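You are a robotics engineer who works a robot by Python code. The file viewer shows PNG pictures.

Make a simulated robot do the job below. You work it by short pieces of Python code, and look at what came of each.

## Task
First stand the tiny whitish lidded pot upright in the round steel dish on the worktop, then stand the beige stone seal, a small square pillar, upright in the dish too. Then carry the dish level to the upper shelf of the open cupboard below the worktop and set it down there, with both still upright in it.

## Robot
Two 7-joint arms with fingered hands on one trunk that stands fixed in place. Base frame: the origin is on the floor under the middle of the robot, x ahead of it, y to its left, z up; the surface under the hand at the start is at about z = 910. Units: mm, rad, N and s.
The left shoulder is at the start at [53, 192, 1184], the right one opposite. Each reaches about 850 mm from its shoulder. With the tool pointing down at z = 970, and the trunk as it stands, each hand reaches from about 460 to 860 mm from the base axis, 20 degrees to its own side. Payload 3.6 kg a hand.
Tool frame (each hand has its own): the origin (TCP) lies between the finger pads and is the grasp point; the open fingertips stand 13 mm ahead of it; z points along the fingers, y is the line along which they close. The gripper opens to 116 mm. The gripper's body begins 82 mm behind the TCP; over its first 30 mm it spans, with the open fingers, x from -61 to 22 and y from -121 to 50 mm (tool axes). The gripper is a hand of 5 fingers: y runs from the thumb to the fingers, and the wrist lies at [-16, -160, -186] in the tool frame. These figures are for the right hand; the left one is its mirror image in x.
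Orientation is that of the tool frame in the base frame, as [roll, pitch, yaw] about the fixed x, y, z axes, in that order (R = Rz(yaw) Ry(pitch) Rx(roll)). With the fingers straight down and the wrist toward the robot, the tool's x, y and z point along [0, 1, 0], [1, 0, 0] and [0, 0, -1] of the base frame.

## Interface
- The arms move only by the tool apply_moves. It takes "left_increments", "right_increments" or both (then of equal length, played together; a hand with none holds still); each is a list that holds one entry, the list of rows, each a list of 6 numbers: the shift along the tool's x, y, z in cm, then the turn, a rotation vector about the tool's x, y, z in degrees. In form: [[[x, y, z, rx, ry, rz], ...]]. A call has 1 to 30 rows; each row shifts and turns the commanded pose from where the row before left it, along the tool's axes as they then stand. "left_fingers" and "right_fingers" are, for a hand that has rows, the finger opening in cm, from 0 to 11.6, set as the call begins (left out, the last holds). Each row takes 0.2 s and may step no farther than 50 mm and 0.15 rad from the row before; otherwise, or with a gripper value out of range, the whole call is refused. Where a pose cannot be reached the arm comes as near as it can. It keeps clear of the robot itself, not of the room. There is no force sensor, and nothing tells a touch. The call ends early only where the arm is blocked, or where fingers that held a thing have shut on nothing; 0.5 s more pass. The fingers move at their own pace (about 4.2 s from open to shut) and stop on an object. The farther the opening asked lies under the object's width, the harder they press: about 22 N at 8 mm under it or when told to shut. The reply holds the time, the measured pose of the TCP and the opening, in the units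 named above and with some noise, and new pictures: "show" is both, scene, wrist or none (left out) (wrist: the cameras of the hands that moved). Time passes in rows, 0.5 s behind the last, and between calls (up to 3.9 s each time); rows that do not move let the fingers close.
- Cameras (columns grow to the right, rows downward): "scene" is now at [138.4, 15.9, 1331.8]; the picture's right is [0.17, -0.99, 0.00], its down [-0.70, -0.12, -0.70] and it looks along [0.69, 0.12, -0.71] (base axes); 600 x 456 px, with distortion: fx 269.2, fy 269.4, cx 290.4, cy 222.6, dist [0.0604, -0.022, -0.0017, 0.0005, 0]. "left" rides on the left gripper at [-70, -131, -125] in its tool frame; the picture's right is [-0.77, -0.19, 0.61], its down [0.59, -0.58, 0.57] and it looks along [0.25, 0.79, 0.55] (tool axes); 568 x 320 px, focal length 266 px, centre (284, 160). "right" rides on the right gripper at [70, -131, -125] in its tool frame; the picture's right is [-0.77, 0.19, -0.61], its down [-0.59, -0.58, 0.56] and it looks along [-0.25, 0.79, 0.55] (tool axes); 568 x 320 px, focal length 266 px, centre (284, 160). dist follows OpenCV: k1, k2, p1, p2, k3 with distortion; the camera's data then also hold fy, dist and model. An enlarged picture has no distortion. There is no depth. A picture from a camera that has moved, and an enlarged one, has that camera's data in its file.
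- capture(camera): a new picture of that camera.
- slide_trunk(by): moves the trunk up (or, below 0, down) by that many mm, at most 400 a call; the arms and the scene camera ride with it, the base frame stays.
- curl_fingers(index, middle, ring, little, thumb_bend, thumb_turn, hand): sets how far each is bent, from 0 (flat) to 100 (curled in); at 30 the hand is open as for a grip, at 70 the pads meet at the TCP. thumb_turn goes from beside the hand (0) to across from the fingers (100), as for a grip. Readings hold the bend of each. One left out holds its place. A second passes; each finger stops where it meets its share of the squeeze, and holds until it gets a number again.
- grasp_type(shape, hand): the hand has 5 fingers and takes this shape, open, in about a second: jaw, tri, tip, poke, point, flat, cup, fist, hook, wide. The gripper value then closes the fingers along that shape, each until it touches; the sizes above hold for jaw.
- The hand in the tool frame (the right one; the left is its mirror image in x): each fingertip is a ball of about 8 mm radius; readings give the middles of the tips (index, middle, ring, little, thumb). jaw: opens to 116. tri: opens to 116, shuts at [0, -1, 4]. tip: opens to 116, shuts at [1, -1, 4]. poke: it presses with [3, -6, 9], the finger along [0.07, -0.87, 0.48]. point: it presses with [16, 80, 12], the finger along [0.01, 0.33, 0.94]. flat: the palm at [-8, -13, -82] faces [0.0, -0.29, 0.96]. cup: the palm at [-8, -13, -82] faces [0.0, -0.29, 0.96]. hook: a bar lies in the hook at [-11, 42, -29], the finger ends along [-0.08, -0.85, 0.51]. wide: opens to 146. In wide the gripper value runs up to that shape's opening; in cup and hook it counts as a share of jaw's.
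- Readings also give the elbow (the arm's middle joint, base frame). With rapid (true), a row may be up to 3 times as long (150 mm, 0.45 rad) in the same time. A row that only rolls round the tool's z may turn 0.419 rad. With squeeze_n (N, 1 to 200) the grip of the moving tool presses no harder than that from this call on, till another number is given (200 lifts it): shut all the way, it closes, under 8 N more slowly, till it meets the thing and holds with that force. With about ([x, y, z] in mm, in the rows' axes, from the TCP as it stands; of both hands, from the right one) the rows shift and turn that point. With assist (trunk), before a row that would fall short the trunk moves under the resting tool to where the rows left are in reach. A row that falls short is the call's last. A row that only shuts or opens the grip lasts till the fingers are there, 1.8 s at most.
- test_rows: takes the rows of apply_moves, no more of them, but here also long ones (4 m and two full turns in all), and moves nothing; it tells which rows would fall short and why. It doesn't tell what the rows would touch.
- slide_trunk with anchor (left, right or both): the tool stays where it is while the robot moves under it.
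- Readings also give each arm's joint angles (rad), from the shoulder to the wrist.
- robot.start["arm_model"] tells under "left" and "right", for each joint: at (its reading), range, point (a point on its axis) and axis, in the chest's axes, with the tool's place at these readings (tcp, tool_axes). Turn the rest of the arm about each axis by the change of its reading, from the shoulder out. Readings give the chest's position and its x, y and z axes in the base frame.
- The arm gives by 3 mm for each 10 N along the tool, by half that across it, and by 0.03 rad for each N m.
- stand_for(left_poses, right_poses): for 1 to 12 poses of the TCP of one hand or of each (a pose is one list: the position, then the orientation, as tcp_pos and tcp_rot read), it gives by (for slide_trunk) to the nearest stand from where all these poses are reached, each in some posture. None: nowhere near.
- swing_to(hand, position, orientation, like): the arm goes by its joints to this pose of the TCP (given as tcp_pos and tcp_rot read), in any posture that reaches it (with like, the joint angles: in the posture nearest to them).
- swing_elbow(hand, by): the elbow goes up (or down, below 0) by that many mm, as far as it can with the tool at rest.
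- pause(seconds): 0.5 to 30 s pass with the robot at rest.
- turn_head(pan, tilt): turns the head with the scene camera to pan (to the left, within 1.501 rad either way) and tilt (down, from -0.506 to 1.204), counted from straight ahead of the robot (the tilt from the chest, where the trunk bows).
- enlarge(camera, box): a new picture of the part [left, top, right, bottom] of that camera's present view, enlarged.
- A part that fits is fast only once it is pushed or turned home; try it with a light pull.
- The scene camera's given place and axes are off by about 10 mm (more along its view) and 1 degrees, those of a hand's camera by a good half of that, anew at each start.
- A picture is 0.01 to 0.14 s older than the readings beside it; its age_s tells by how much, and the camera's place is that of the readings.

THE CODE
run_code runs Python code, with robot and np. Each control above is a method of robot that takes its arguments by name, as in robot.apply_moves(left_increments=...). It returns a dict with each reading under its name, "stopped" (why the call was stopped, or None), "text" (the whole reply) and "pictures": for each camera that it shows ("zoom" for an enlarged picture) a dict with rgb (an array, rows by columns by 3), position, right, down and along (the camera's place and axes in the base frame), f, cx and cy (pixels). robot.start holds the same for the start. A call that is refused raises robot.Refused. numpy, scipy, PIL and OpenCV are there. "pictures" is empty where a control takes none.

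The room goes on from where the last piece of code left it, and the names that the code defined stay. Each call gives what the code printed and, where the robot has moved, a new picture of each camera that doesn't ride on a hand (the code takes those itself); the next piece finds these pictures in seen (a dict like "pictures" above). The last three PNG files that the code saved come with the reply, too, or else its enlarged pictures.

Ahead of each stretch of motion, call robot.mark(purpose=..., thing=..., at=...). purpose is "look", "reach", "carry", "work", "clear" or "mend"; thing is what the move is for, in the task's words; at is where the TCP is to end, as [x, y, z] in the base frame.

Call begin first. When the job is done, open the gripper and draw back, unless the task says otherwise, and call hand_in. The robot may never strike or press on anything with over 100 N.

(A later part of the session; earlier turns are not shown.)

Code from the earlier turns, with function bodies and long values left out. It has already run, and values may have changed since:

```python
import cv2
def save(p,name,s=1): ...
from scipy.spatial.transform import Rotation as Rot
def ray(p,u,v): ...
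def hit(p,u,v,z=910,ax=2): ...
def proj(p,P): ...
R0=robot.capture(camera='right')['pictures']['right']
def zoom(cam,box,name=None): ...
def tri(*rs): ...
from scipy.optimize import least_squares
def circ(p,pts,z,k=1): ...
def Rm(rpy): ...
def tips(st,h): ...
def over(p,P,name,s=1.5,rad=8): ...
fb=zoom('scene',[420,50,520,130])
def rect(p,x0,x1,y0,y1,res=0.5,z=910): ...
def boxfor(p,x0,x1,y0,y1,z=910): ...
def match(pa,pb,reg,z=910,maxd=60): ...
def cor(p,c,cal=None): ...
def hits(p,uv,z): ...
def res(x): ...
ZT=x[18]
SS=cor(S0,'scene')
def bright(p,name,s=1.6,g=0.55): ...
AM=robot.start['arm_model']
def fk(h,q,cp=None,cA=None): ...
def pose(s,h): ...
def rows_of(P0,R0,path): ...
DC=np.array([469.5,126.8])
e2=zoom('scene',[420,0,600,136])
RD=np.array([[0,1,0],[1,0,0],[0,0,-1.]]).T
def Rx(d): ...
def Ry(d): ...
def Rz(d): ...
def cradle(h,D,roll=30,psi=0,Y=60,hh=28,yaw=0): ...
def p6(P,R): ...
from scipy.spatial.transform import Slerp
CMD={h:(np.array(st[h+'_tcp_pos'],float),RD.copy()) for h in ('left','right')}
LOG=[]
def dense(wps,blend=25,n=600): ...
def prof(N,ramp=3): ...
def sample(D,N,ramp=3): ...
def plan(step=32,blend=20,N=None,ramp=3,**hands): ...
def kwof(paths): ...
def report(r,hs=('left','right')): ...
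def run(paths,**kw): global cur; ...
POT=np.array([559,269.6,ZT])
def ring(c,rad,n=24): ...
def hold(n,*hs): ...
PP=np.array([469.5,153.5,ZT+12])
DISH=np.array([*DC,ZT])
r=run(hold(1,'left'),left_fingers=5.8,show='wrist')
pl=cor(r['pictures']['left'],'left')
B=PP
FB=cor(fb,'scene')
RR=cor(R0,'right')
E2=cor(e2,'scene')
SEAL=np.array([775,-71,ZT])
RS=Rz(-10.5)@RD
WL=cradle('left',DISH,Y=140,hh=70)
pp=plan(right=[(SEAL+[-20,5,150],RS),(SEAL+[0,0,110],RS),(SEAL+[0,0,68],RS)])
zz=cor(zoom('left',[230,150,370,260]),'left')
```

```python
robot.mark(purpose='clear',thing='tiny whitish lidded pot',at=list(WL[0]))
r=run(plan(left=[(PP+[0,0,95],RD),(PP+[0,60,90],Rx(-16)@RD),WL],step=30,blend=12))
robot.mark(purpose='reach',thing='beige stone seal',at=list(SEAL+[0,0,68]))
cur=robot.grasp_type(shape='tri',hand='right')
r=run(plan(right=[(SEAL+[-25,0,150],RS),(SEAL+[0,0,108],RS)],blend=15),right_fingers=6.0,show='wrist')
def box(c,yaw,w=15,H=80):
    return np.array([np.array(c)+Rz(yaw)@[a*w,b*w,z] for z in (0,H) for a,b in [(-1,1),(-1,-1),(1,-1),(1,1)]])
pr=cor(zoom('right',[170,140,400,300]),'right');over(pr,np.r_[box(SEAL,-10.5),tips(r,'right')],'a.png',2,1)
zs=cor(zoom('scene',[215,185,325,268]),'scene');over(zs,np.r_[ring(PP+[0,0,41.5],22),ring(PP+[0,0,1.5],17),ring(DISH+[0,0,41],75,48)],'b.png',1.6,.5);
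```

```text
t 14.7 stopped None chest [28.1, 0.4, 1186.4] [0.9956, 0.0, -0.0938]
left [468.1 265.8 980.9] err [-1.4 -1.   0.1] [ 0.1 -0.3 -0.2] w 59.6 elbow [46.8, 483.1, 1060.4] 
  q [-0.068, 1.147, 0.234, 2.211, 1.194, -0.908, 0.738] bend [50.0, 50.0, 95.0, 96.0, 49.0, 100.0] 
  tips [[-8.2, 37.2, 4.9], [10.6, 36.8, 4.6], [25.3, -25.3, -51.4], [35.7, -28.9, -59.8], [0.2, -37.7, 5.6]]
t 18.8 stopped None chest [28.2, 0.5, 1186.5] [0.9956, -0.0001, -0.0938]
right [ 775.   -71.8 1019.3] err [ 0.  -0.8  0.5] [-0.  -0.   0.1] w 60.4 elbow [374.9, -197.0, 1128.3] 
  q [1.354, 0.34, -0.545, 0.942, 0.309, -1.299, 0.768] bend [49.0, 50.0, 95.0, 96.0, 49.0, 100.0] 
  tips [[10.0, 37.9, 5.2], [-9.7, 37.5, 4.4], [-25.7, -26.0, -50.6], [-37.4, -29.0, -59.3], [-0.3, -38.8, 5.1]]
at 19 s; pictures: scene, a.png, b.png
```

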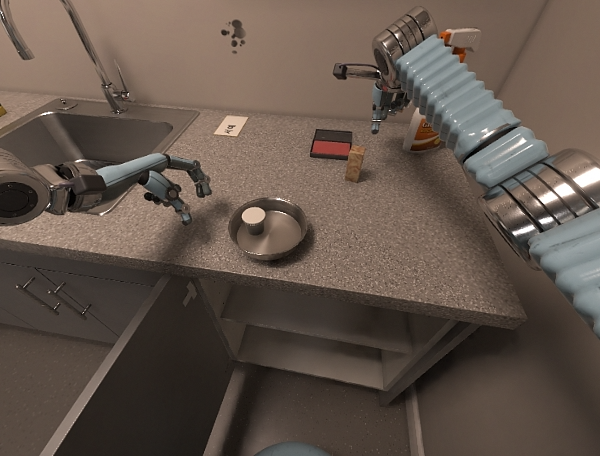

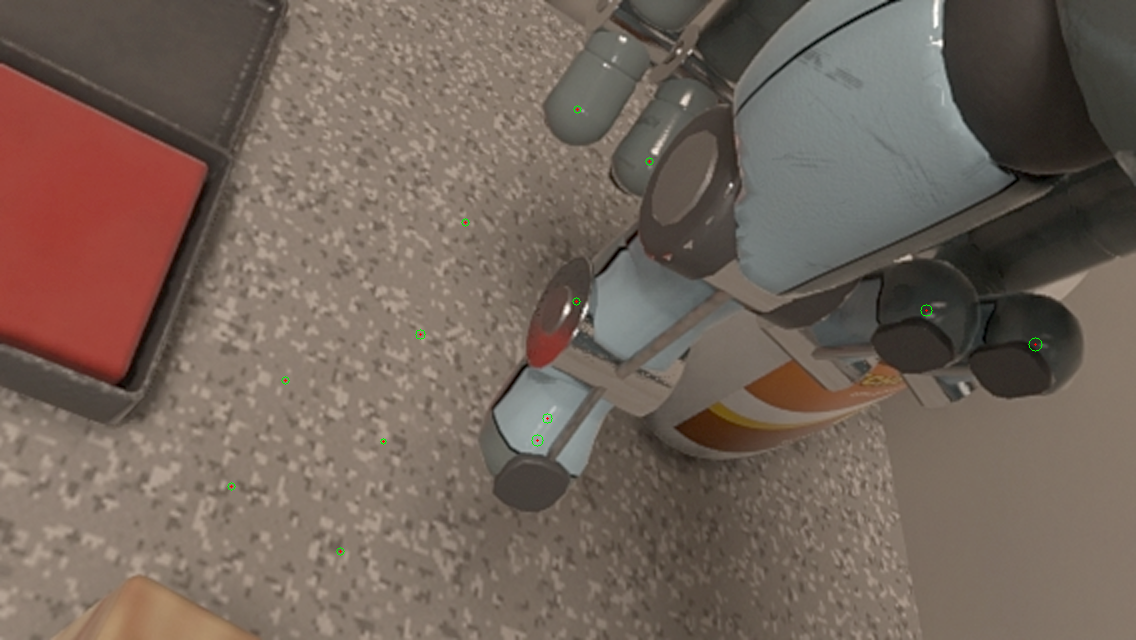

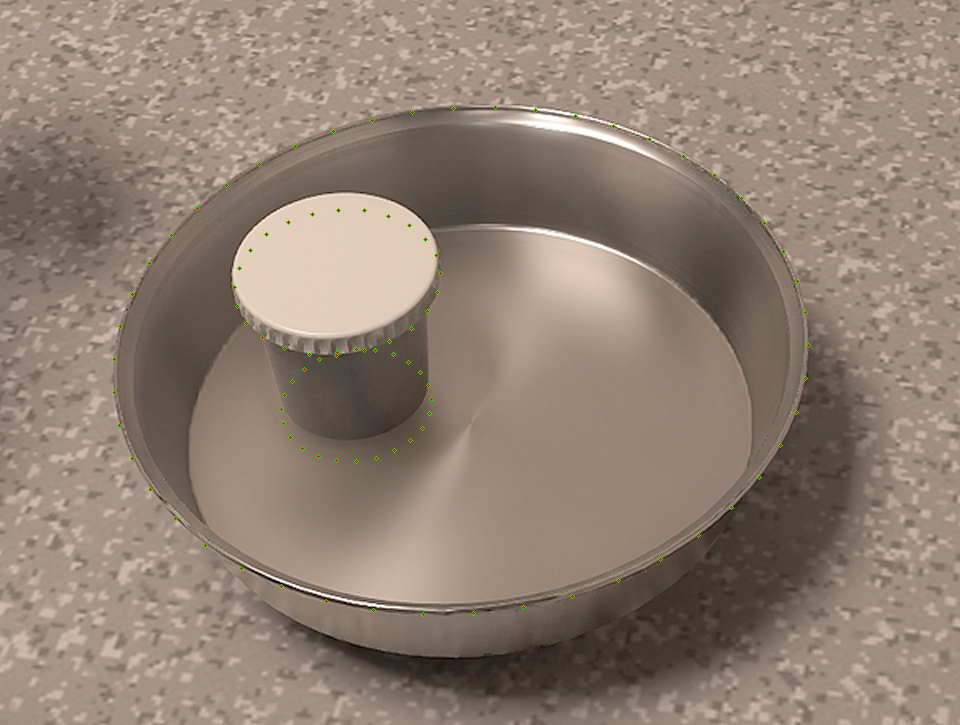

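```python
s2=cor(zoom('scene',[315,130,395,190]),'scene');bright(s2,'a.png',1.6,.8)
r2=cor(robot.capture(camera='right')['pictures']['right'],'right');bright(r2,'b.png',2,.8)
l3=cor(robot.capture(camera='left')['pictures']['left'],'left');bright(l3,'c.png',2,.8)
print(hit(SS,345,180,ZT),hit(SS,357,182,ZT))
```

```text
[681.4 -14.7 910.8] [678.  -43.6 910.8]
at 19 s; pictures: a.png, b.png, c.png
```

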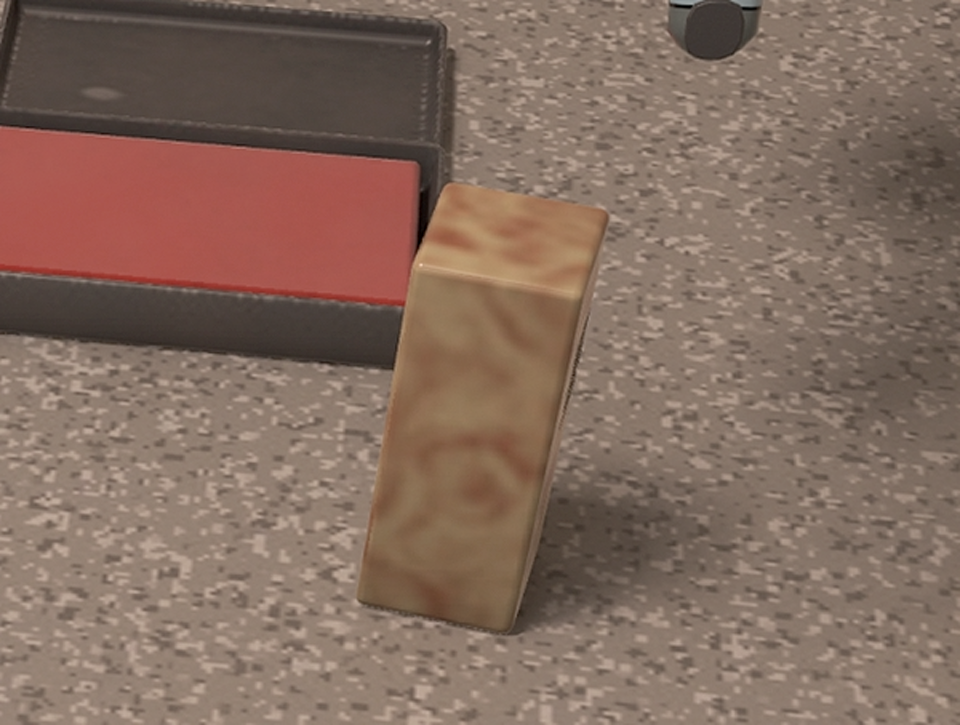

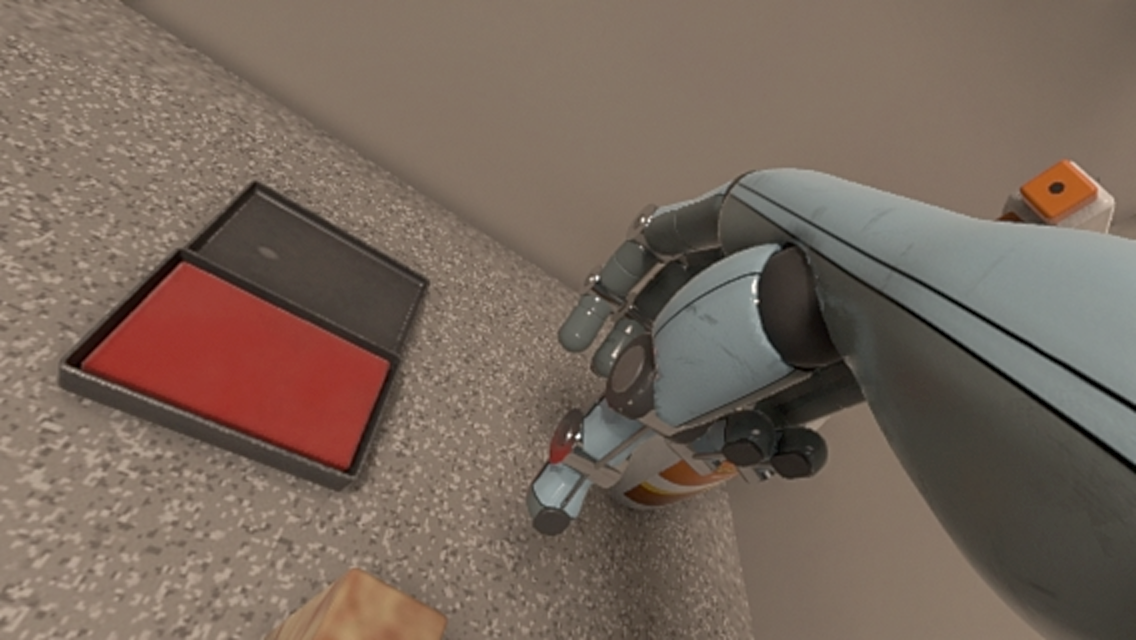

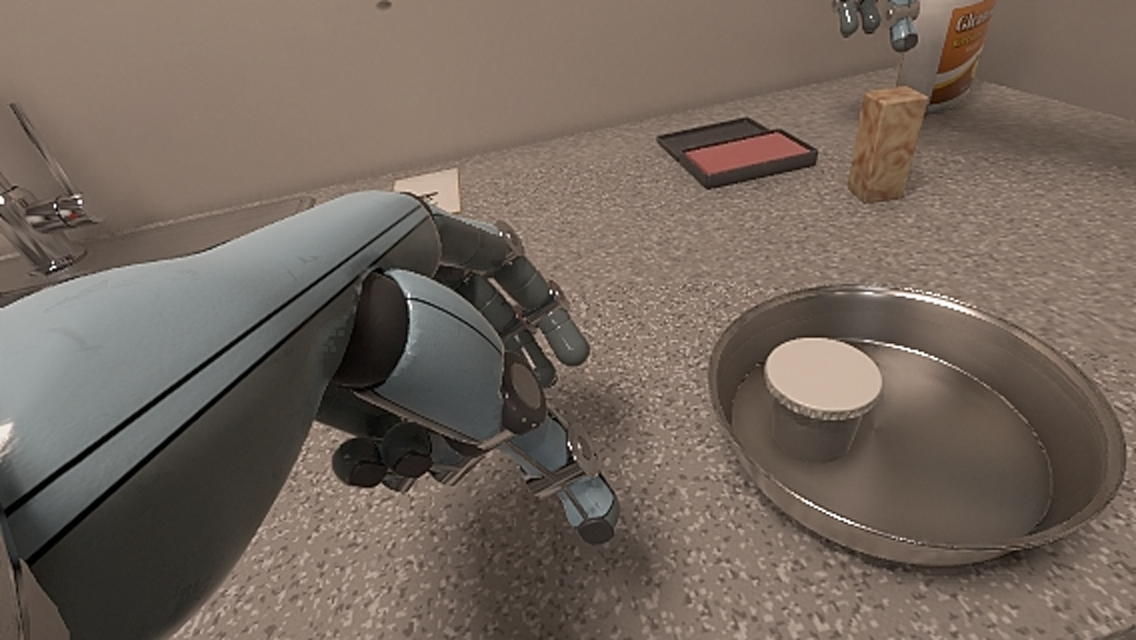

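```python
k=1.6
b1,b2=hit(s2,357/k,602/k,ZT),hit(s2,514/k,634/k,ZT);print(b1,b2)
T=np.array([hit(s2,u/k,v/k,ZT+80) for u,v in [(414,263),(581,294),(610,210),(446,181)]]);print(T,T.mean(0))
e=(T[0]-T[1])+(T[3]-T[2])+(b1-b2);print(np.degrees(np.arctan2(-e[0],e[1])))
print('right cam',hit(r2,356/2,568/2,ZT+80),hit(r2,446/2,617/2,ZT+80),tri(ray(r2,356/2,568/2),ray(s2,446/k,181/k)),tri(ray(r2,446/2,617/2),ray(s2,610/k,210/k)))
print('pot top',tri(ray(zs,335/k,264/k),ray(l3,823/2,373/2)))
l4=cor(zoom('left',[340,135,568,290]),'left');over(l4,np.r_[ring(DISH+[0,0,41],75,48),ring(DISH+[0,0,12],64.7,48)],'a.png',2.4,.4);
```

```text
[680.9 -13.5 910.8] [675.6 -45.1 910.8]
[[679.1 -13.3 990.8]
 [673.5 -43.7 990.8]
 [703.7 -49.3 990.8]
 [709.2 -18.5 990.8]] [691.4 -31.2 990.8]
-9.940562238455536
right cam [709.1 -18.9 990.8] [704.1 -47.5 990.8] (array([709. , -18.7, 990.9]), [0.2, 0.2]) (array([704.6, -48.8, 989.8]), [0.7, 0.7])
pot top (array([475.1, 155.7, 962.8]), [0.2, 0.2])
at 19 s; pictures: a.png
```

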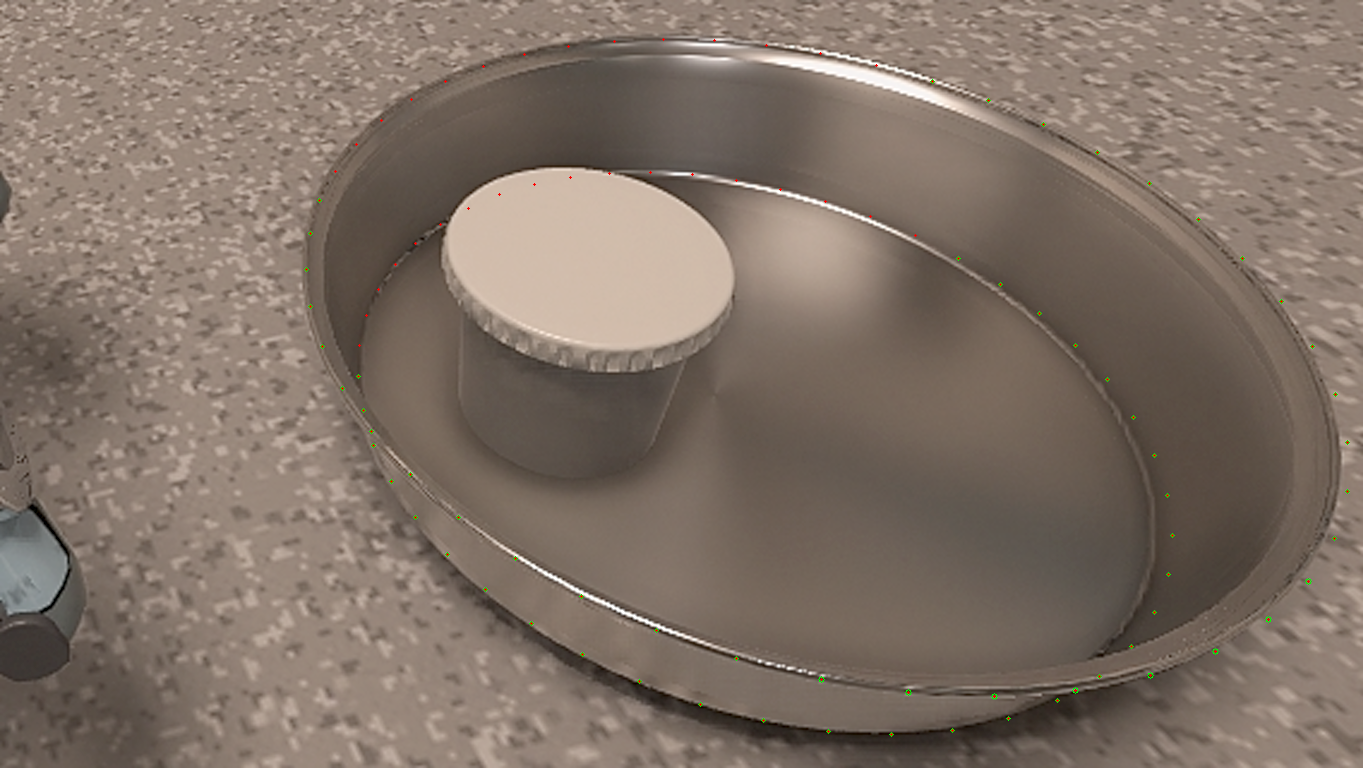

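```python
SEAL=np.array([692.3,-31.4,ZT]);RS=Rz(-10)@RD
robot.mark(purpose='reach',thing='beige stone seal',at=list(SEAL+[0,0,66]))
r=run(plan(right=[(SEAL+[0,0,105],RS)],N=5,ramp=2),show='wrist')
pr=cor(zoom('right',[170,140,400,300]),'right');over(pr,np.r_[box(SEAL,-10),tips(r,'right')],'a.png',2,1);
```

```text
t 20.2 stopped None chest [28.1, 0.5, 1186.5] [0.9956, 0.0, -0.0937]
right [ 693.2  -31.1 1015.7] err [ 0.9  0.3 -0.1] [-0.2 -0.  -0. ] w 60.4 elbow [359.0, -215.6, 1084.3] 
  q [1.197, 0.351, -0.572, 1.415, 0.237, -1.599, 0.913] bend [49.0, 50.0, 95.0, 96.0, 49.0, 100.0] 
  tips [[10.0, 37.9, 5.2], [-9.7, 37.5, 4.4], [-25.7, -26.0, -50.6], [-37.4, -29.0, -59.3], [-0.3, -38.8, 5.1]]
at 20 s; pictures: scene, a.png
```

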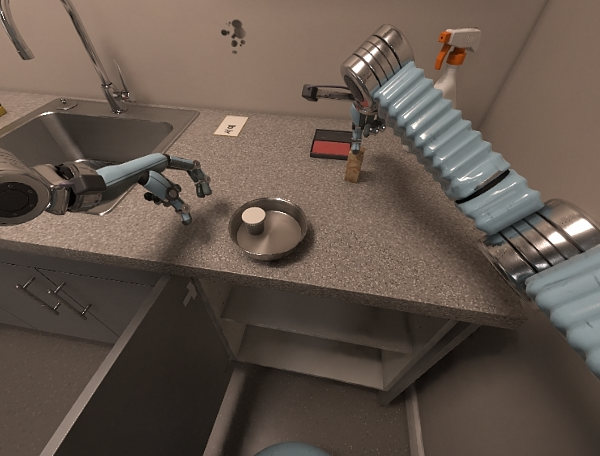

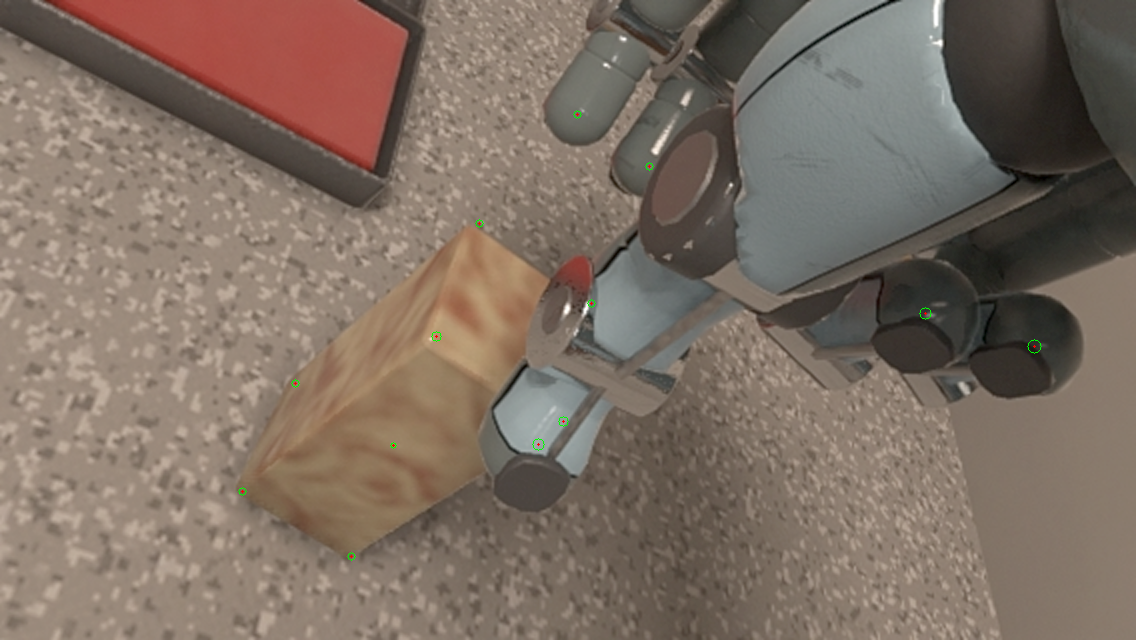

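```python
r=run(plan(right=[(SEAL+[0,0.5,66],RS)],N=4,ramp=2),right_fingers=5.0)
r=run(hold(1,'right'),right_fingers=2.0,squeeze_n=18,show='wrist')
pr=cor(zoom('right',[170,110,400,270]),'right');over(pr,np.r_[box(SEAL,-10),tips(r,'right')],'a.png',2,1)
pl=cor(zoom('left',[390,15,500,110]),'left');over(pl,np.r_[box(SEAL,-10),tips(r,'right')],'b.png',2,1);
GS=pose(r,'right')
```

```text
t 21.5 stopped None chest [28.1, 0.5, 1186.5] [0.9956, 0.0, -0.0937]
right [692.3 -31.5 976.3] err [ 0.  -0.6 -0.5] [-0.1  0.1  0.1] w 51.3 elbow [348.5, -218.1, 1061.7] 
  q [1.131, 0.339, -0.597, 1.405, 0.199, -1.536, 0.934] bend [53.0, 53.0, 95.0, 96.0, 52.0, 100.0] 
  tips [[9.5, 33.0, 6.0], [-11.0, 32.8, 2.8], [-25.4, -27.7, -50.3], [-37.4, -29.0, -59.3], [-0.8, -33.7, 5.3]]
t 22.8 stopped None chest [28.2, 0.5, 1186.6] [0.9956, -0.0001, -0.0938]
right [692.3 -31.3 978. ] err [ 0.  -0.4  1.2] [-0.1 -0.1  0. ] w 26.3 elbow [348.5, -218.1, 1061.7] 
  q [1.131, 0.339, -0.599, 1.407, 0.197, -1.534, 0.934] bend [59.0, 60.0, 100.0, 100.0, 58.0, 100.0] 
  tips [[9.4, 23.9, 4.5], [-8.3, 23.1, 5.0], [-24.6, -27.6, -59.9], [-37.9, -28.6, -67.9], [0.2, -22.1, 4.0]]
at 23 s; pictures: scene, a.png, b.png
```

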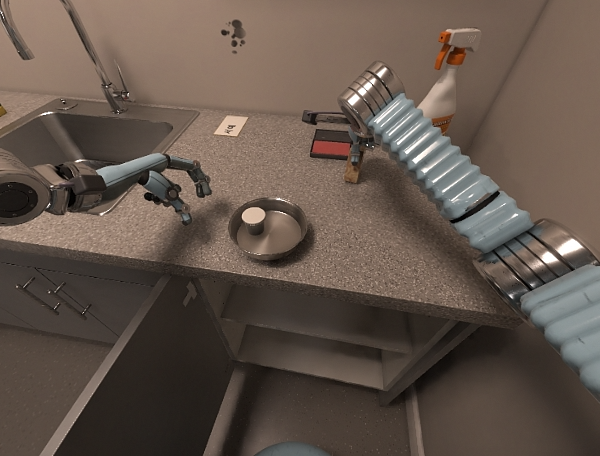

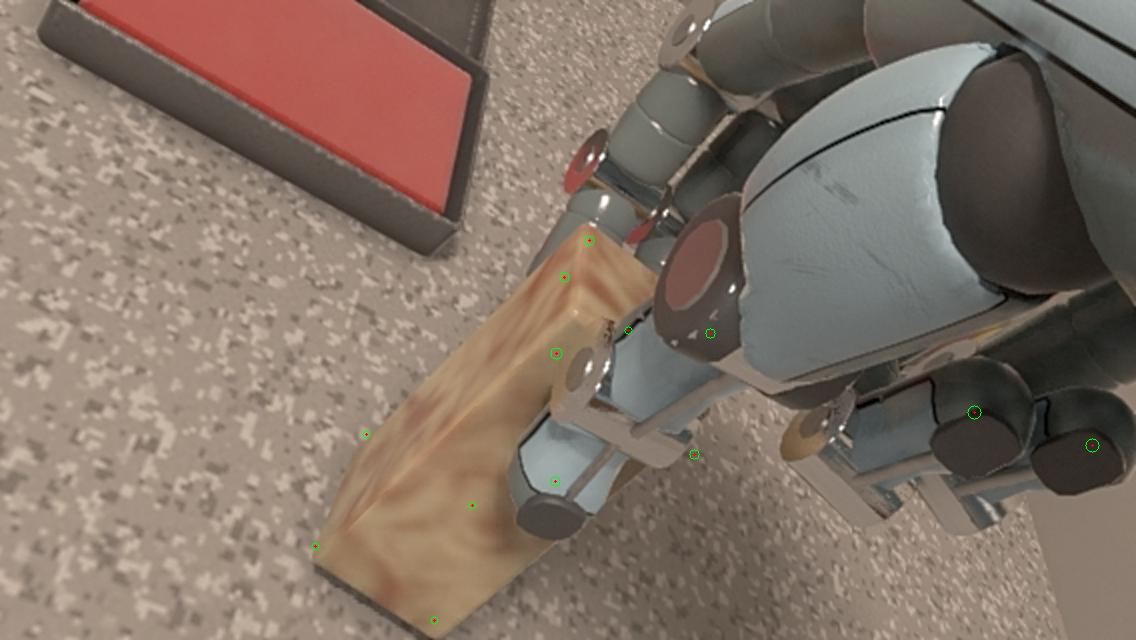

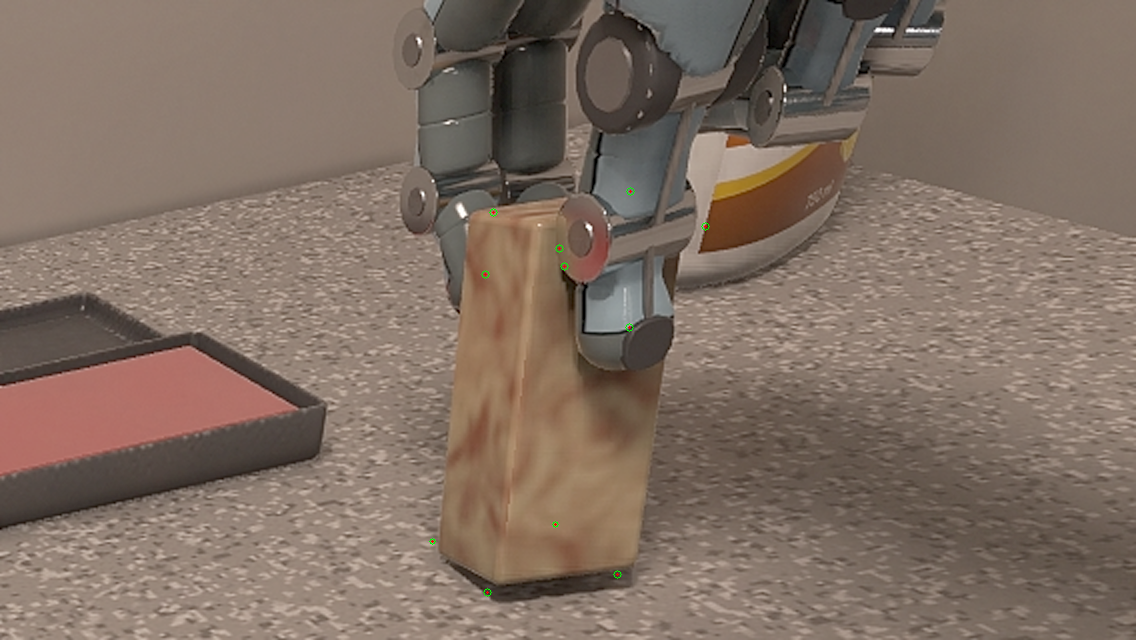

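```python
BX=box([0,0,0],0,15.2,80)
def fitseal(obs,P0,R0):
    def f(x):
        X=P0+x[:3]+BX@(Rot.from_rotvec(x[3:6]).as_matrix()@R0).T;r=[]
        for j,(p,s,d) in enumerate(obs):
            off=x[6+2*j:8+2*j]
            for i,uv in d.items():
                r+=list((proj(p,X[i])[0]-(np.array(uv)/s-.25))*((X[i]-p['position'])@p['along'])/p['f']+off)
            r+=list(off*.3)
        return r
    s=least_squares(f,np.zeros(6+2*len(obs)));x=s.x
    R=Rot.from_rotvec(x[3:6]).as_matrix()@R0
    print('base',P0+x[:3],'rpy',Rot.from_matrix(R).as_euler('xyz',degrees=True),'rms',round(np.std(s.fun),2),x[6:])
    return P0+x[:3],R
SP,SR=fitseal([(pr,2,{4:(576,313),7:(585,222),0:(312,559),1:(438,641)}),(pl,2,{7:(470,211),4:(538,226),3:(440,554),0:(503,585),1:(637,566)})],SEAL,Rz(-10))
def handfor(SP,SR,G,P,yaw):
    Q=Rz(yaw)@SR.T
    return np.array(P,float)+Q@(G[0]-SP),Q@G[1]
SD=np.array([468.5,104,ZT+12])
print(handfor(SP,SR,GS,SD,10))
```

```text
base [686.6 -30.6 912.4] rpy [ -0.5   9.9 -10. ] rms 0.35 [-0.1  0.2 -0.1 -0.2]
(array([463. , 102.8, 988.4]), array([[-0.2,  1. ,  0.2],
       [ 1. ,  0.2,  0. ],
       [ 0. ,  0.2, -1. ]]))
at 23 s; pictures: none, as the robot has not moved
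```

```python
HP,HR=handfor(SP,SR,GS,SD,10)
robot.mark(purpose='carry',thing='beige stone seal',at=list(HP))
r=run(plan(right=[(SEAL+[-5,3,135],RS),(HP+[10,-5,62],HR),(HP+[0,0,12],HR)],step=28,blend=14),show='wrist')
def sealnow(r):
    P,R=pose(r,'right');Q=R@GS[1].T
    return P+Q@(SP-GS[0]),Q@SR
a,b=sealnow(r);X=a+BX@b.T
pr=cor(zoom('right',[170,110,400,290]),'right');over(pr,X,'a.png',2,.5)
q=proj(l3,X);c=q.mean(0)
pl=cor(zoom('left',[int(c[0]-70),int(c[1]-65),min(568,int(c[0]+70)),int(c[1]+65)]),'left');over(pl,X,'b.png',2,.5)
print(proj(pr,X)*2,proj(pl,X)*2)
```

```text
t 26.6 stopped None chest [28.3, 0.6, 1186.1] [0.9956, -0.0001, -0.0942]
right [ 463.8  103.3 1000.1] err [ 0.8  0.5 -0.3] [ 0.2  0.2 -0.2] w 26.2 elbow [318.1, -190.7, 1005.6] 
  q [0.997, 0.229, -0.937, 2.199, 0.002, -1.937, 1.101] bend [60.0, 60.0, 100.0, 100.0, 58.0, 100.0] 
  tips [[9.2, 21.6, 4.9], [-9.6, 21.7, 4.8], [-26.2, -25.3, -64.5], [-37.8, -27.0, -71.6], [0.2, -22.1, 4.0]]
[[349.4 491.4]
 [458.  558.7]
 [479.9 462.4]
 [384.1 399.7]
 [576.9 270.4]
 [696.  358.3]
 [691.3 272.1]
 [587.6 192.7]] [[633.2 596.8]
 [768.6 534. ]
 [617.8 431.7]
 [491.5 485.9]
 [789.7 205.1]
 [955.  139.3]
 [748.3  58.6]
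 [596.  114.1]]
at 27 s; pictures: scene, a.png, b.png
```

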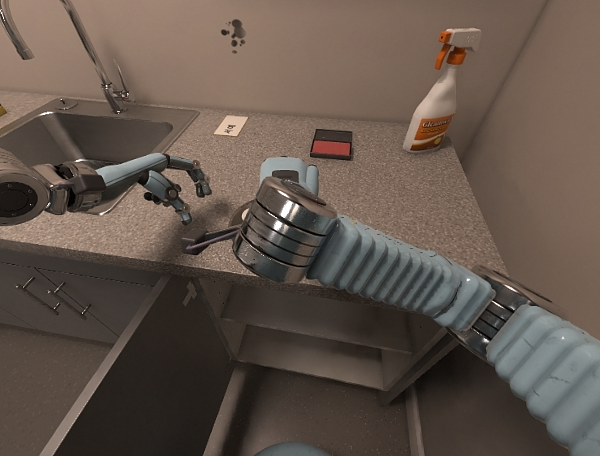

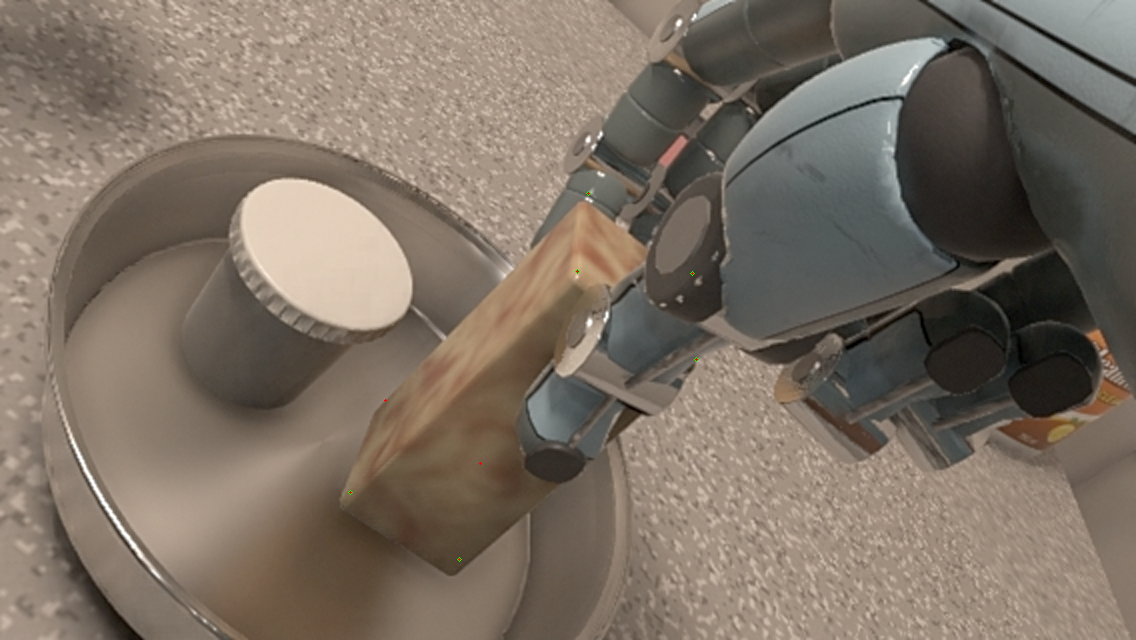

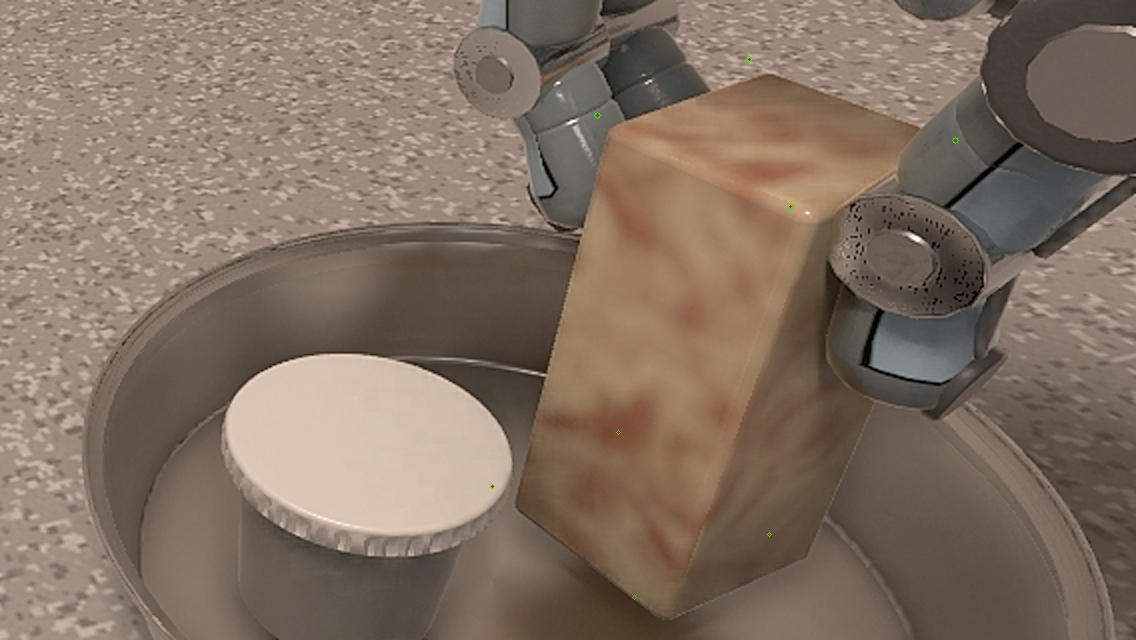

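```python
SP2,SR2=fitseal([(pr,2,{4:(577,274),7:(582,199),0:(338,503),1:(452,578)}),(pl,2,{7:(609,129),4:(807,213),6:(768,71),3:(514,509),0:(668,622),1:(808,556)})],a,b)
G2=pose(cur,'right')
H2=handfor(SP2,SR2,G2,SD,10);print(H2[0],np.degrees(Rot.from_matrix(H2[1]@G2[1].T).as_rotvec()))
```

```text
base [463.  104.2 934.5] rpy [0.3 2.7 9.1] rms 0.36 [-0.3 -0.4  0.5  0.2]
[466.2 102.9 988.3] [ 0.2 -2.7  0.9]
at 27 s; pictures: none, as the robot has not moved
```

```python
H2=handfor(SP2,SR2,G2,SD,9.1)
r=run(plan(right=[(H2[0]+[0,0,0.3],H2[1])],N=4,ramp=2))
SP,SR,GS=SP2,SR2,G2
X=SD+BX@Rz(9.1).T
pr=cor(zoom('right',[170,110,400,290]),'right');over(pr,X,'a.png',2,.5)
pl=cor(zoom('left',[400,115,568,260]),'left');over(pl,X,'b.png',2,.5);
```

```text
t 27.8 stopped None chest [27.9, 0.6, 1186.1] [0.9956, 0.0001, -0.0938]
right [464.5 102.2 990.3] err [-1.7 -0.7  1.7] [0.1 0.1 0.1] w 26.2 elbow [314.3, -200.2, 1002.0] 
  q [0.969, 0.253, -0.991, 2.201, -0.068, -1.885, 1.124] bend [60.0, 60.0, 100.0, 100.0, 58.0, 100.0] 
  tips [[9.2, 21.6, 4.9], [-9.6, 21.7, 4.8], [-26.2, -25.3, -64.5], [-37.8, -27.0, -71.6], [0.2, -22.1, 4.0]]
at 28 s; pictures: scene, a.png, b.png
```

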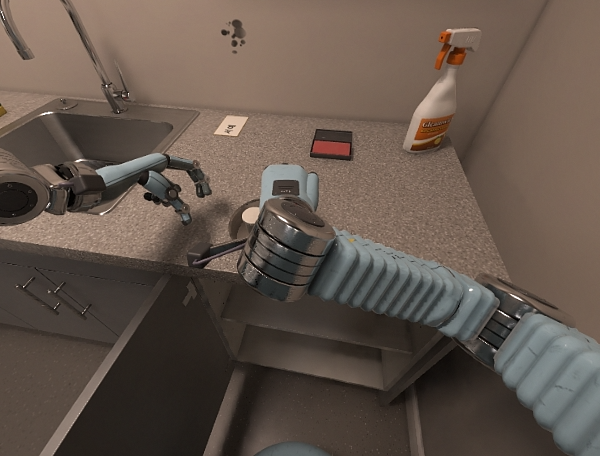

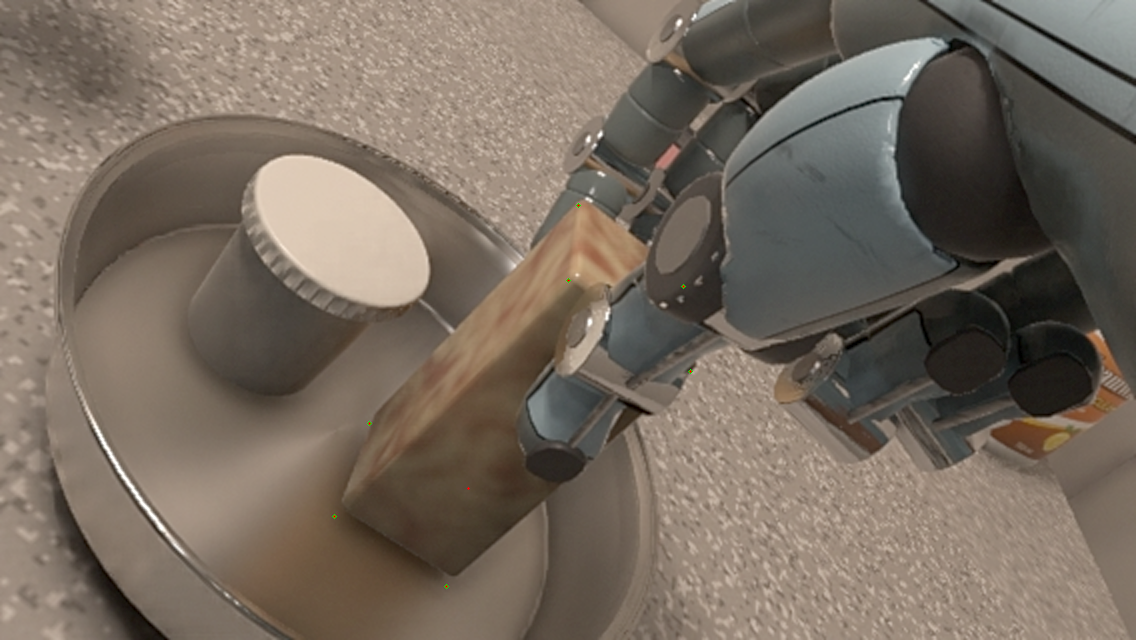

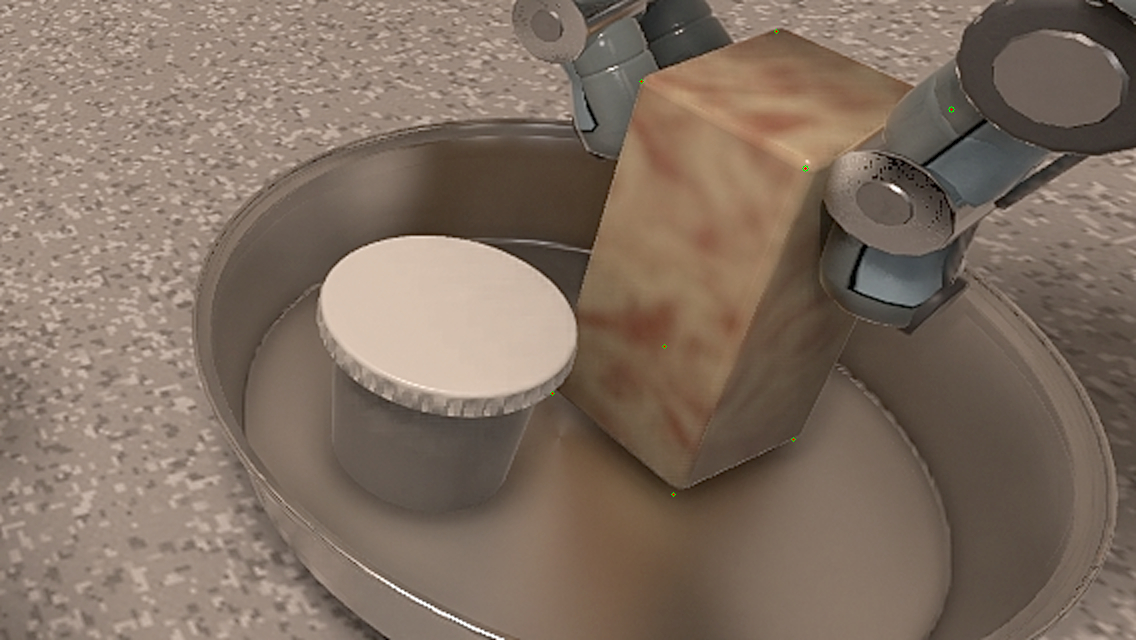

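```python
robot.mark(purpose='clear',thing='beige stone seal',at=[469.5,-13,981])
r=run(hold(1,'right'),right_fingers=6.0)
pl=cor(zoom('left',[400,115,568,260]),'left');over(pl,X,'b.png',2,.5)
def jac(h,q,cp,cA):
    P,T,pts,ax=fk(h,q,cp,cA)
    return P,T,np.r_[np.cross(ax,P-pts).T/1000,ax.T],pts
def track(h,q,path,chest,W=np.ones(7),kn=0,qn=None,sub=3):
    q=np.array(q,float);lim=np.array(AM[h]['range']);out=[]
    for i,(Pt,Rt) in enumerate(path):
        cp,cA=chest[i] if isinstance(chest,list) else chest
        for it in range(sub+2):
            P,T,J,pts=jac(h,q,cp,cA)
            e=np.r_[(Pt-P)/1000,cv2.Rodrigues(Rt@T.T)[0].ravel()]
            Jp=(J*W).T@np.linalg.inv((J*W)@J.T+1e-6*np.eye(6))
            dq=Jp@e/max(1,sub-it)
            if kn and it<sub: dq+=(np.eye(7)-Jp@J)@(qn-q)*kn/sub
            q=np.clip(q+dq,lim[:,0],lim[:,1])
        P,T,J,pts=jac(h,q,cp,cA)
        out.append((q.copy(),pts,np.linalg.norm(P-Pt)))
    return out
def chest(s): return np.array(s['chest position']),np.array(s['chest axes']).T
np.set_printoptions(precision=2)
for s0,paths,s1 in LOG:
    for h,p in paths.items():
        if len(p)<4: continue
        o=track(h,s0[h+'_joint angles'],p,chest(s0))
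        print(h,len(p),'pred elbow',o[-1][1][3],'real',s1[h+'_elbow'],'dq',np.array(s1[h+'_joint angles'])-o[-1][0])
```

```text
t 29.3 stopped None chest [28.2, 0.6, 1186.1] [0.9956, -0.0001, -0.094]
right [465.4 102.7 986.5] err [-0.8 -0.2 -2.1] [0.1 0.1 0. ] w 59.9 elbow [312.0, -199.0, 1000.3] 
  q [0.965, 0.253, -0.995, 2.197, -0.07, -1.881, 1.126] bend [49.0, 49.0, 95.0, 97.0, 49.0, 100.0] 
  tips [[8.6, 37.5, 4.2], [-9.6, 38.4, 5.1], [-24.8, -27.6, -51.7], [-36.8, -28.8, -61.7], [-0.4, -38.7, 5.6]]
left 11 pred elbow [ 182.85  465.67 1097.97] real [183.8, 466.3, 1098.5] dq [-0.    0.   -0.    0.01  0.   -0.    0.01]
left 4 pred elbow [ 174.55  462.21 1078.44] real [176.0, 461.0, 1078.2] dq [-0.   -0.    0.    0.01  0.   -0.01  0.  ]
left 13 pred elbow [ 219.24  430.46 1061.41] real [219.8, 428.5, 1056.3] dq [-0.01 -0.01  0.01  0.   -0.   -0.01 -0.01]
left 12 pred elbow [  51.21  477.33 1053.56] real [46.8, 483.1, 1060.4] dq [-0.01  0.02 -0.01  0.    0.    0.03  0.01]
right 12 pred elbow [ 372.02 -190.7  1119.71] real [374.9, -197.0, 1128.3] dq [ 0.02  0.04 -0.08  0.    0.07  0.01  0.04]
right 5 pred elbow [ 358.23 -217.68 1081.95] real [359.0, -215.6, 1084.3] dq [-0.   -0.01  0.01 -0.   -0.01 -0.   -0.01]
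right 4 pred elbow [ 348.63 -218.28 1060.3 ] real [348.5, -218.1, 1061.7] dq [-0.   -0.    0.01  0.   -0.   -0.   -0.01]
right 17 pred elbow [ 319.23 -193.02 1008.34] real [318.1, -190.7, 1005.6] dq [-0.   -0.01  0.01 -0.   -0.   -0.   -0.01]
right 4 pred elbow [ 313.6  -200.76 1000.49] real [314.3, -200.2, 1002.0] dq [-0. -0.  0.  0.  0. -0. -0.]
at 29 s; pictures: scene, b.png
```

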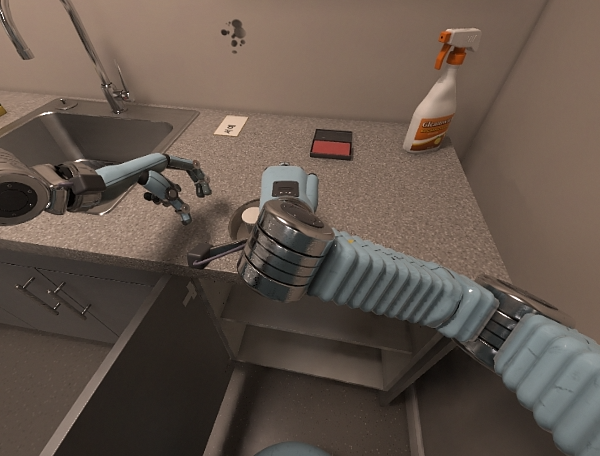

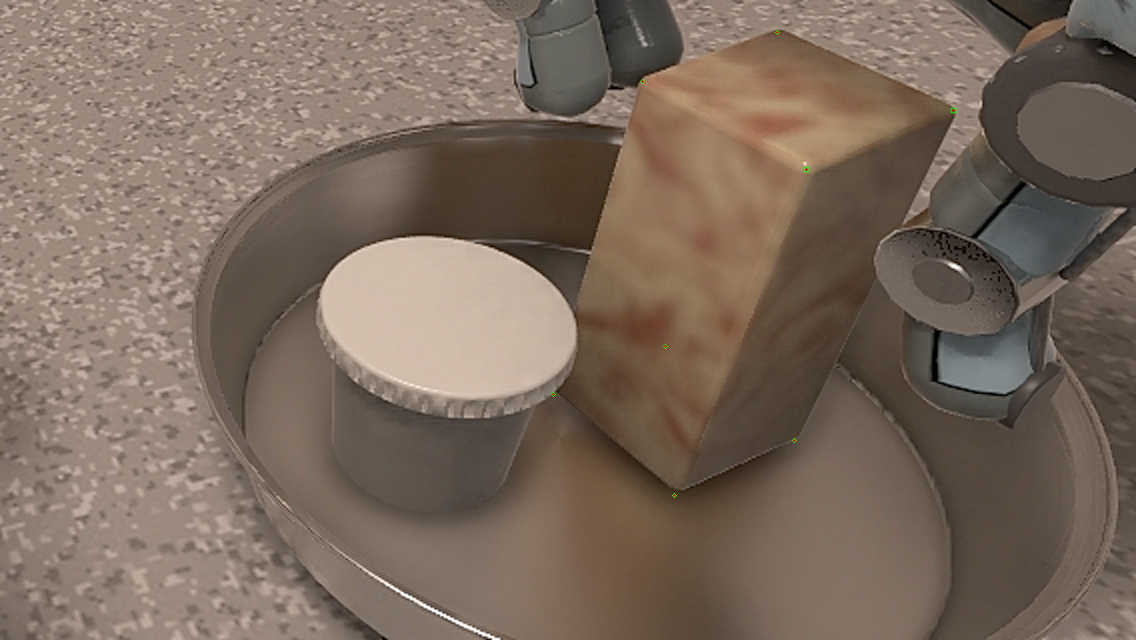

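```python
np.set_printoptions(precision=1)
def dbox(P,lo,hi):
    d=np.maximum(np.array(lo)-P,P-np.array(hi));return np.linalg.norm(np.maximum(d,0),axis=-1)+np.minimum(d.max(-1),0)
def clear(pts):
    S,E,W=pts[1],pts[3],pts[5]
    P=np.r_[np.linspace(S,E,8),np.linspace(E,pts[4],3),np.linspace(pts[4],W,8),[pts[6]]]
    Pd=P.copy();Pd[:,1]-=(380-P[:,0])*0.075
    return dict(wall=P[:,1].min()+398-55,door=dbox(Pd,[-180,303,130],[440,325,870]).min()-55,top=min(dbox(P,[377,-300,872],[1000,1500,911]).min(),dbox(P,[438,-300,850],[1000,1500,911]).min())-55,side=dbox(P,[420,-304,0],[1000,-262,872]).min()-55)
def lin(a,b,n=8):
    s=Slerp([0,1],Rot.from_matrix([a[1],b[1]]))
    return [(a[0]+(b[0]-a[0])*t,s(t).as_matrix()) for t in np.linspace(0,1,n+1)[1:]]
def ch(u,pitch=0.094): return np.array([300*np.sin(pitch),0.5,1186.2+u]),Ry(np.degrees(pitch))
def sim(U,Dn,yD=0,psi=0,yaw0=0,roll=30,pu=0.094,verbose=True,yS=10,yaw1=0):
    for h in ('left','right'):
        q=cur[h+'_joint angles'];c=lambda D,**k:cradle(h,D,psi=psi,roll=roll,**k)
        seq=[('start',CMD[h],0)]
        if h=='right': seq+=[('lift',(CMD[h][0]+[0,0,45],CMD[h][1]),0),('wait',c(DISH,Y=140,hh=70,yaw=yaw0),0)]
        seq+=[('up',seq[-1][1],U),('grasp',c(DISH,yaw=yaw0),U),('back',c([280,yD,935],yaw=yaw1),U),('down',c([280,yD,935-U+Dn],yaw=yaw1),Dn),('in',c([550,yS,545]),Dn),('set',c([550,yS,519]),Dn)]
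        for a,b in zip(seq[:-1],seq[1:]):
            o=track(h,q,lin(a[1],b[1]),[ch(u,0.094+(pu-0.094)*min(1,max(0,u)/100)) for u in np.linspace(a[2],b[2],9)[1:]]);q=o[-1][0]
            cl=[clear(x[1]) for x in o];lim=np.array(AM[h]['range'])
            print(h,b[0],'elb',o[-1][1][3].round(),'q',[round(float(v),2) for v in q],'err',round(max(x[2] for x in o),1),{k:int(min(c_[k] for c_ in cl)) for k in cl[0]})
sim(330,-50);print();sim(330,-50,pu=0)
```

```text
left up elb [  61.  400. 1280.] q [0.03, 0.76, -0.39, 1.41, 1.59, -0.26, -0.3] err 0.0 {'wall': 535, 'door': 178, 'top': 138, 'side': 607}
left grasp elb [  67.  346. 1242.] q [0.06, 0.55, -0.43, 1.34, 1.18, -0.21, -0.06] err 0.0 {'wall': 535, 'door': 137, 'top': 96, 'side': 518}
left back elb [-128.  227. 1254.] q [-0.56, 0.17, -0.35, 1.84, 0.58, -0.28, -0.03] err 0.0 {'wall': 491, 'door': 143, 'top': 105, 'side': 475}
left down elb [-128.  227.  874.] q [-0.56, 0.17, -0.35, 1.84, 0.58, -0.28, -0.03] err 0.0 {'wall': 491, 'door': 59, 'top': 161, 'side': 430}
left in elb [123. 220. 831.] q [0.23, 0.12, -0.16, 1.19, 0.66, -0.41, 0.03] err 0.0 {'wall': 493, 'door': 46, 'top': 77, 'side': 365}
left set elb [139. 227. 835.] q [0.28, 0.15, -0.24, 1.04, 0.81, -0.29, -0.04] err 0.0 {'wall': 501, 'door': 38, 'top': 80, 'side': 365}
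right lift elb [ 329. -184. 1022.] q [1.05, 0.22, -0.9, 2.22, 0.01, -1.98, 1.08] err 0.0 {'wall': 144, 'door': 292, 'top': 55, 'side': 124}
right wait elb [ 212. -313.  942.] q [0.52, 0.5, -0.43, 2.42, 0.35, -1.58, 1.19] err 0.0 {'wall': 29, 'door': 330, 'top': 54, 'side': 114}
right up elb [  83. -281. 1216.] q [0.12, 0.35, -0.65, 1.57, -0.12, -0.48, 1.16] err 0.0 {'wall': 18, 'door': 413, 'top': 116, 'side': 174}
right grasp elb [  89. -192. 1203.] q [0.15, 0.06, -0.59, 1.27, -0.36, -0.36, 1.18] err 0.0 {'wall': 72, 'door': 323, 'top': 96, 'side': 235}
right back elb [ -97. -299. 1256.] q [-0.44, 0.42, -0.58, 1.84, -0.39, -0.24, 1.17] err 0.0 {'wall': 44, 'door': 340, 'top': 105, 'side': 252}
right down elb [ -97. -299.  876.] q [-0.44, 0.42, -0.58, 1.84, -0.39, -0.24, 1.17] err 0.0 {'wall': 44, 'door': 413, 'top': 161, 'side': 227}
right in elb [ 167. -287.  858.] q [0.38, 0.4, -0.73, 1.19, 0.02, -0.27, 1.25] err 0.0 {'wall': 32, 'door': 383, 'top': 70, 'side': 49}
right set elb [ 171. -268.  854.] q [0.4, 0.34, -0.71, 1.04, -0.02, -0.17, 1.24] err 0.0 {'wall': 58, 'door': 383, 'top': 72, 'side': 49}

left up elb [  55.  385. 1271.] q [0.02, 0.7, -0.37, 1.3, 1.58, -0.33, -0.34] err 0.0 {'wall': 535, 'door': 178, 'top': 138, 'side': 607}
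left grasp elb [  66.  339. 1243.] q [0.06, 0.53, -0.47, 1.24, 1.3, -0.22, -0.16] err 0.0 {'wall': 535, 'door': 137, 'top': 96, 'side': 518}
left back elb [-135.  222. 1242.] q [-0.57, 0.16, -0.34, 1.8, 0.56, -0.33, -0.0] err 0.0 {'wall': 491, 'door': 143, 'top': 105, 'side': 475}
left down elb [-127.  228.  874.] q [-0.56, 0.18, -0.35, 1.84, 0.57, -0.27, -0.01] err 0.0 {'wall': 491, 'door': 58, 'top': 161, 'side': 430}
left in elb [124. 222. 831.] q [0.24, 0.12, -0.17, 1.19, 0.66, -0.41, 0.05] err 0.0 {'wall': 493, 'door': 45, 'top': 77, 'side': 365}
left set elb [139. 229. 835.] q [0.28, 0.16, -0.25, 1.04, 0.81, -0.29, -0.03] err 0.0 {'wall': 501, 'door': 37, 'top': 80, 'side': 365}
right lift elb [ 329. -184. 1022.] q [1.05, 0.22, -0.9, 2.22, 0.01, -1.98, 1.08] err 0.0 {'wall': 144, 'door': 292, 'top': 55, 'side': 124}
right wait elb [ 212. -313.  942.] q [0.52, 0.5, -0.43, 2.42, 0.35, -1.58, 1.19] err 0.0 {'wall': 29, 'door': 330, 'top': 54, 'side': 114}
right up elb [  80. -275. 1220.] q [0.11, 0.33, -0.66, 1.47, -0.05, -0.45, 1.13] err 0.0 {'wall': 21, 'door': 413, 'top': 120, 'side': 178}
right grasp elb [  87. -184. 1210.] q [0.14, 0.03, -0.58, 1.16, -0.31, -0.33, 1.15] err 0.0 {'wall': 78, 'door': 323, 'top': 96, 'side': 235}
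right back elb [-101. -301. 1247.] q [-0.44, 0.43, -0.6, 1.81, -0.3, -0.28, 1.13] err 0.0 {'wall': 42, 'door': 340, 'top': 105, 'side': 252}
right down elb [ -99. -295.  876.] q [-0.45, 0.41, -0.57, 1.84, -0.34, -0.24, 1.12] err 0.0 {'wall': 42, 'door': 413, 'top': 161, 'side': 227}
right in elb [ 165. -284.  856.] q [0.38, 0.39, -0.7, 1.19, 0.05, -0.27, 1.19] err 0.0 {'wall': 36, 'door': 383, 'top': 71, 'side': 49}
right set elb [ 170. -267.  853.] q [0.39, 0.33, -0.69, 1.04, 0.02, -0.17, 1.19] err 0.0 {'wall': 60, 'door': 383, 'top': 73, 'side': 49}
at 29 s; pictures: none, as the robot has not moved
```

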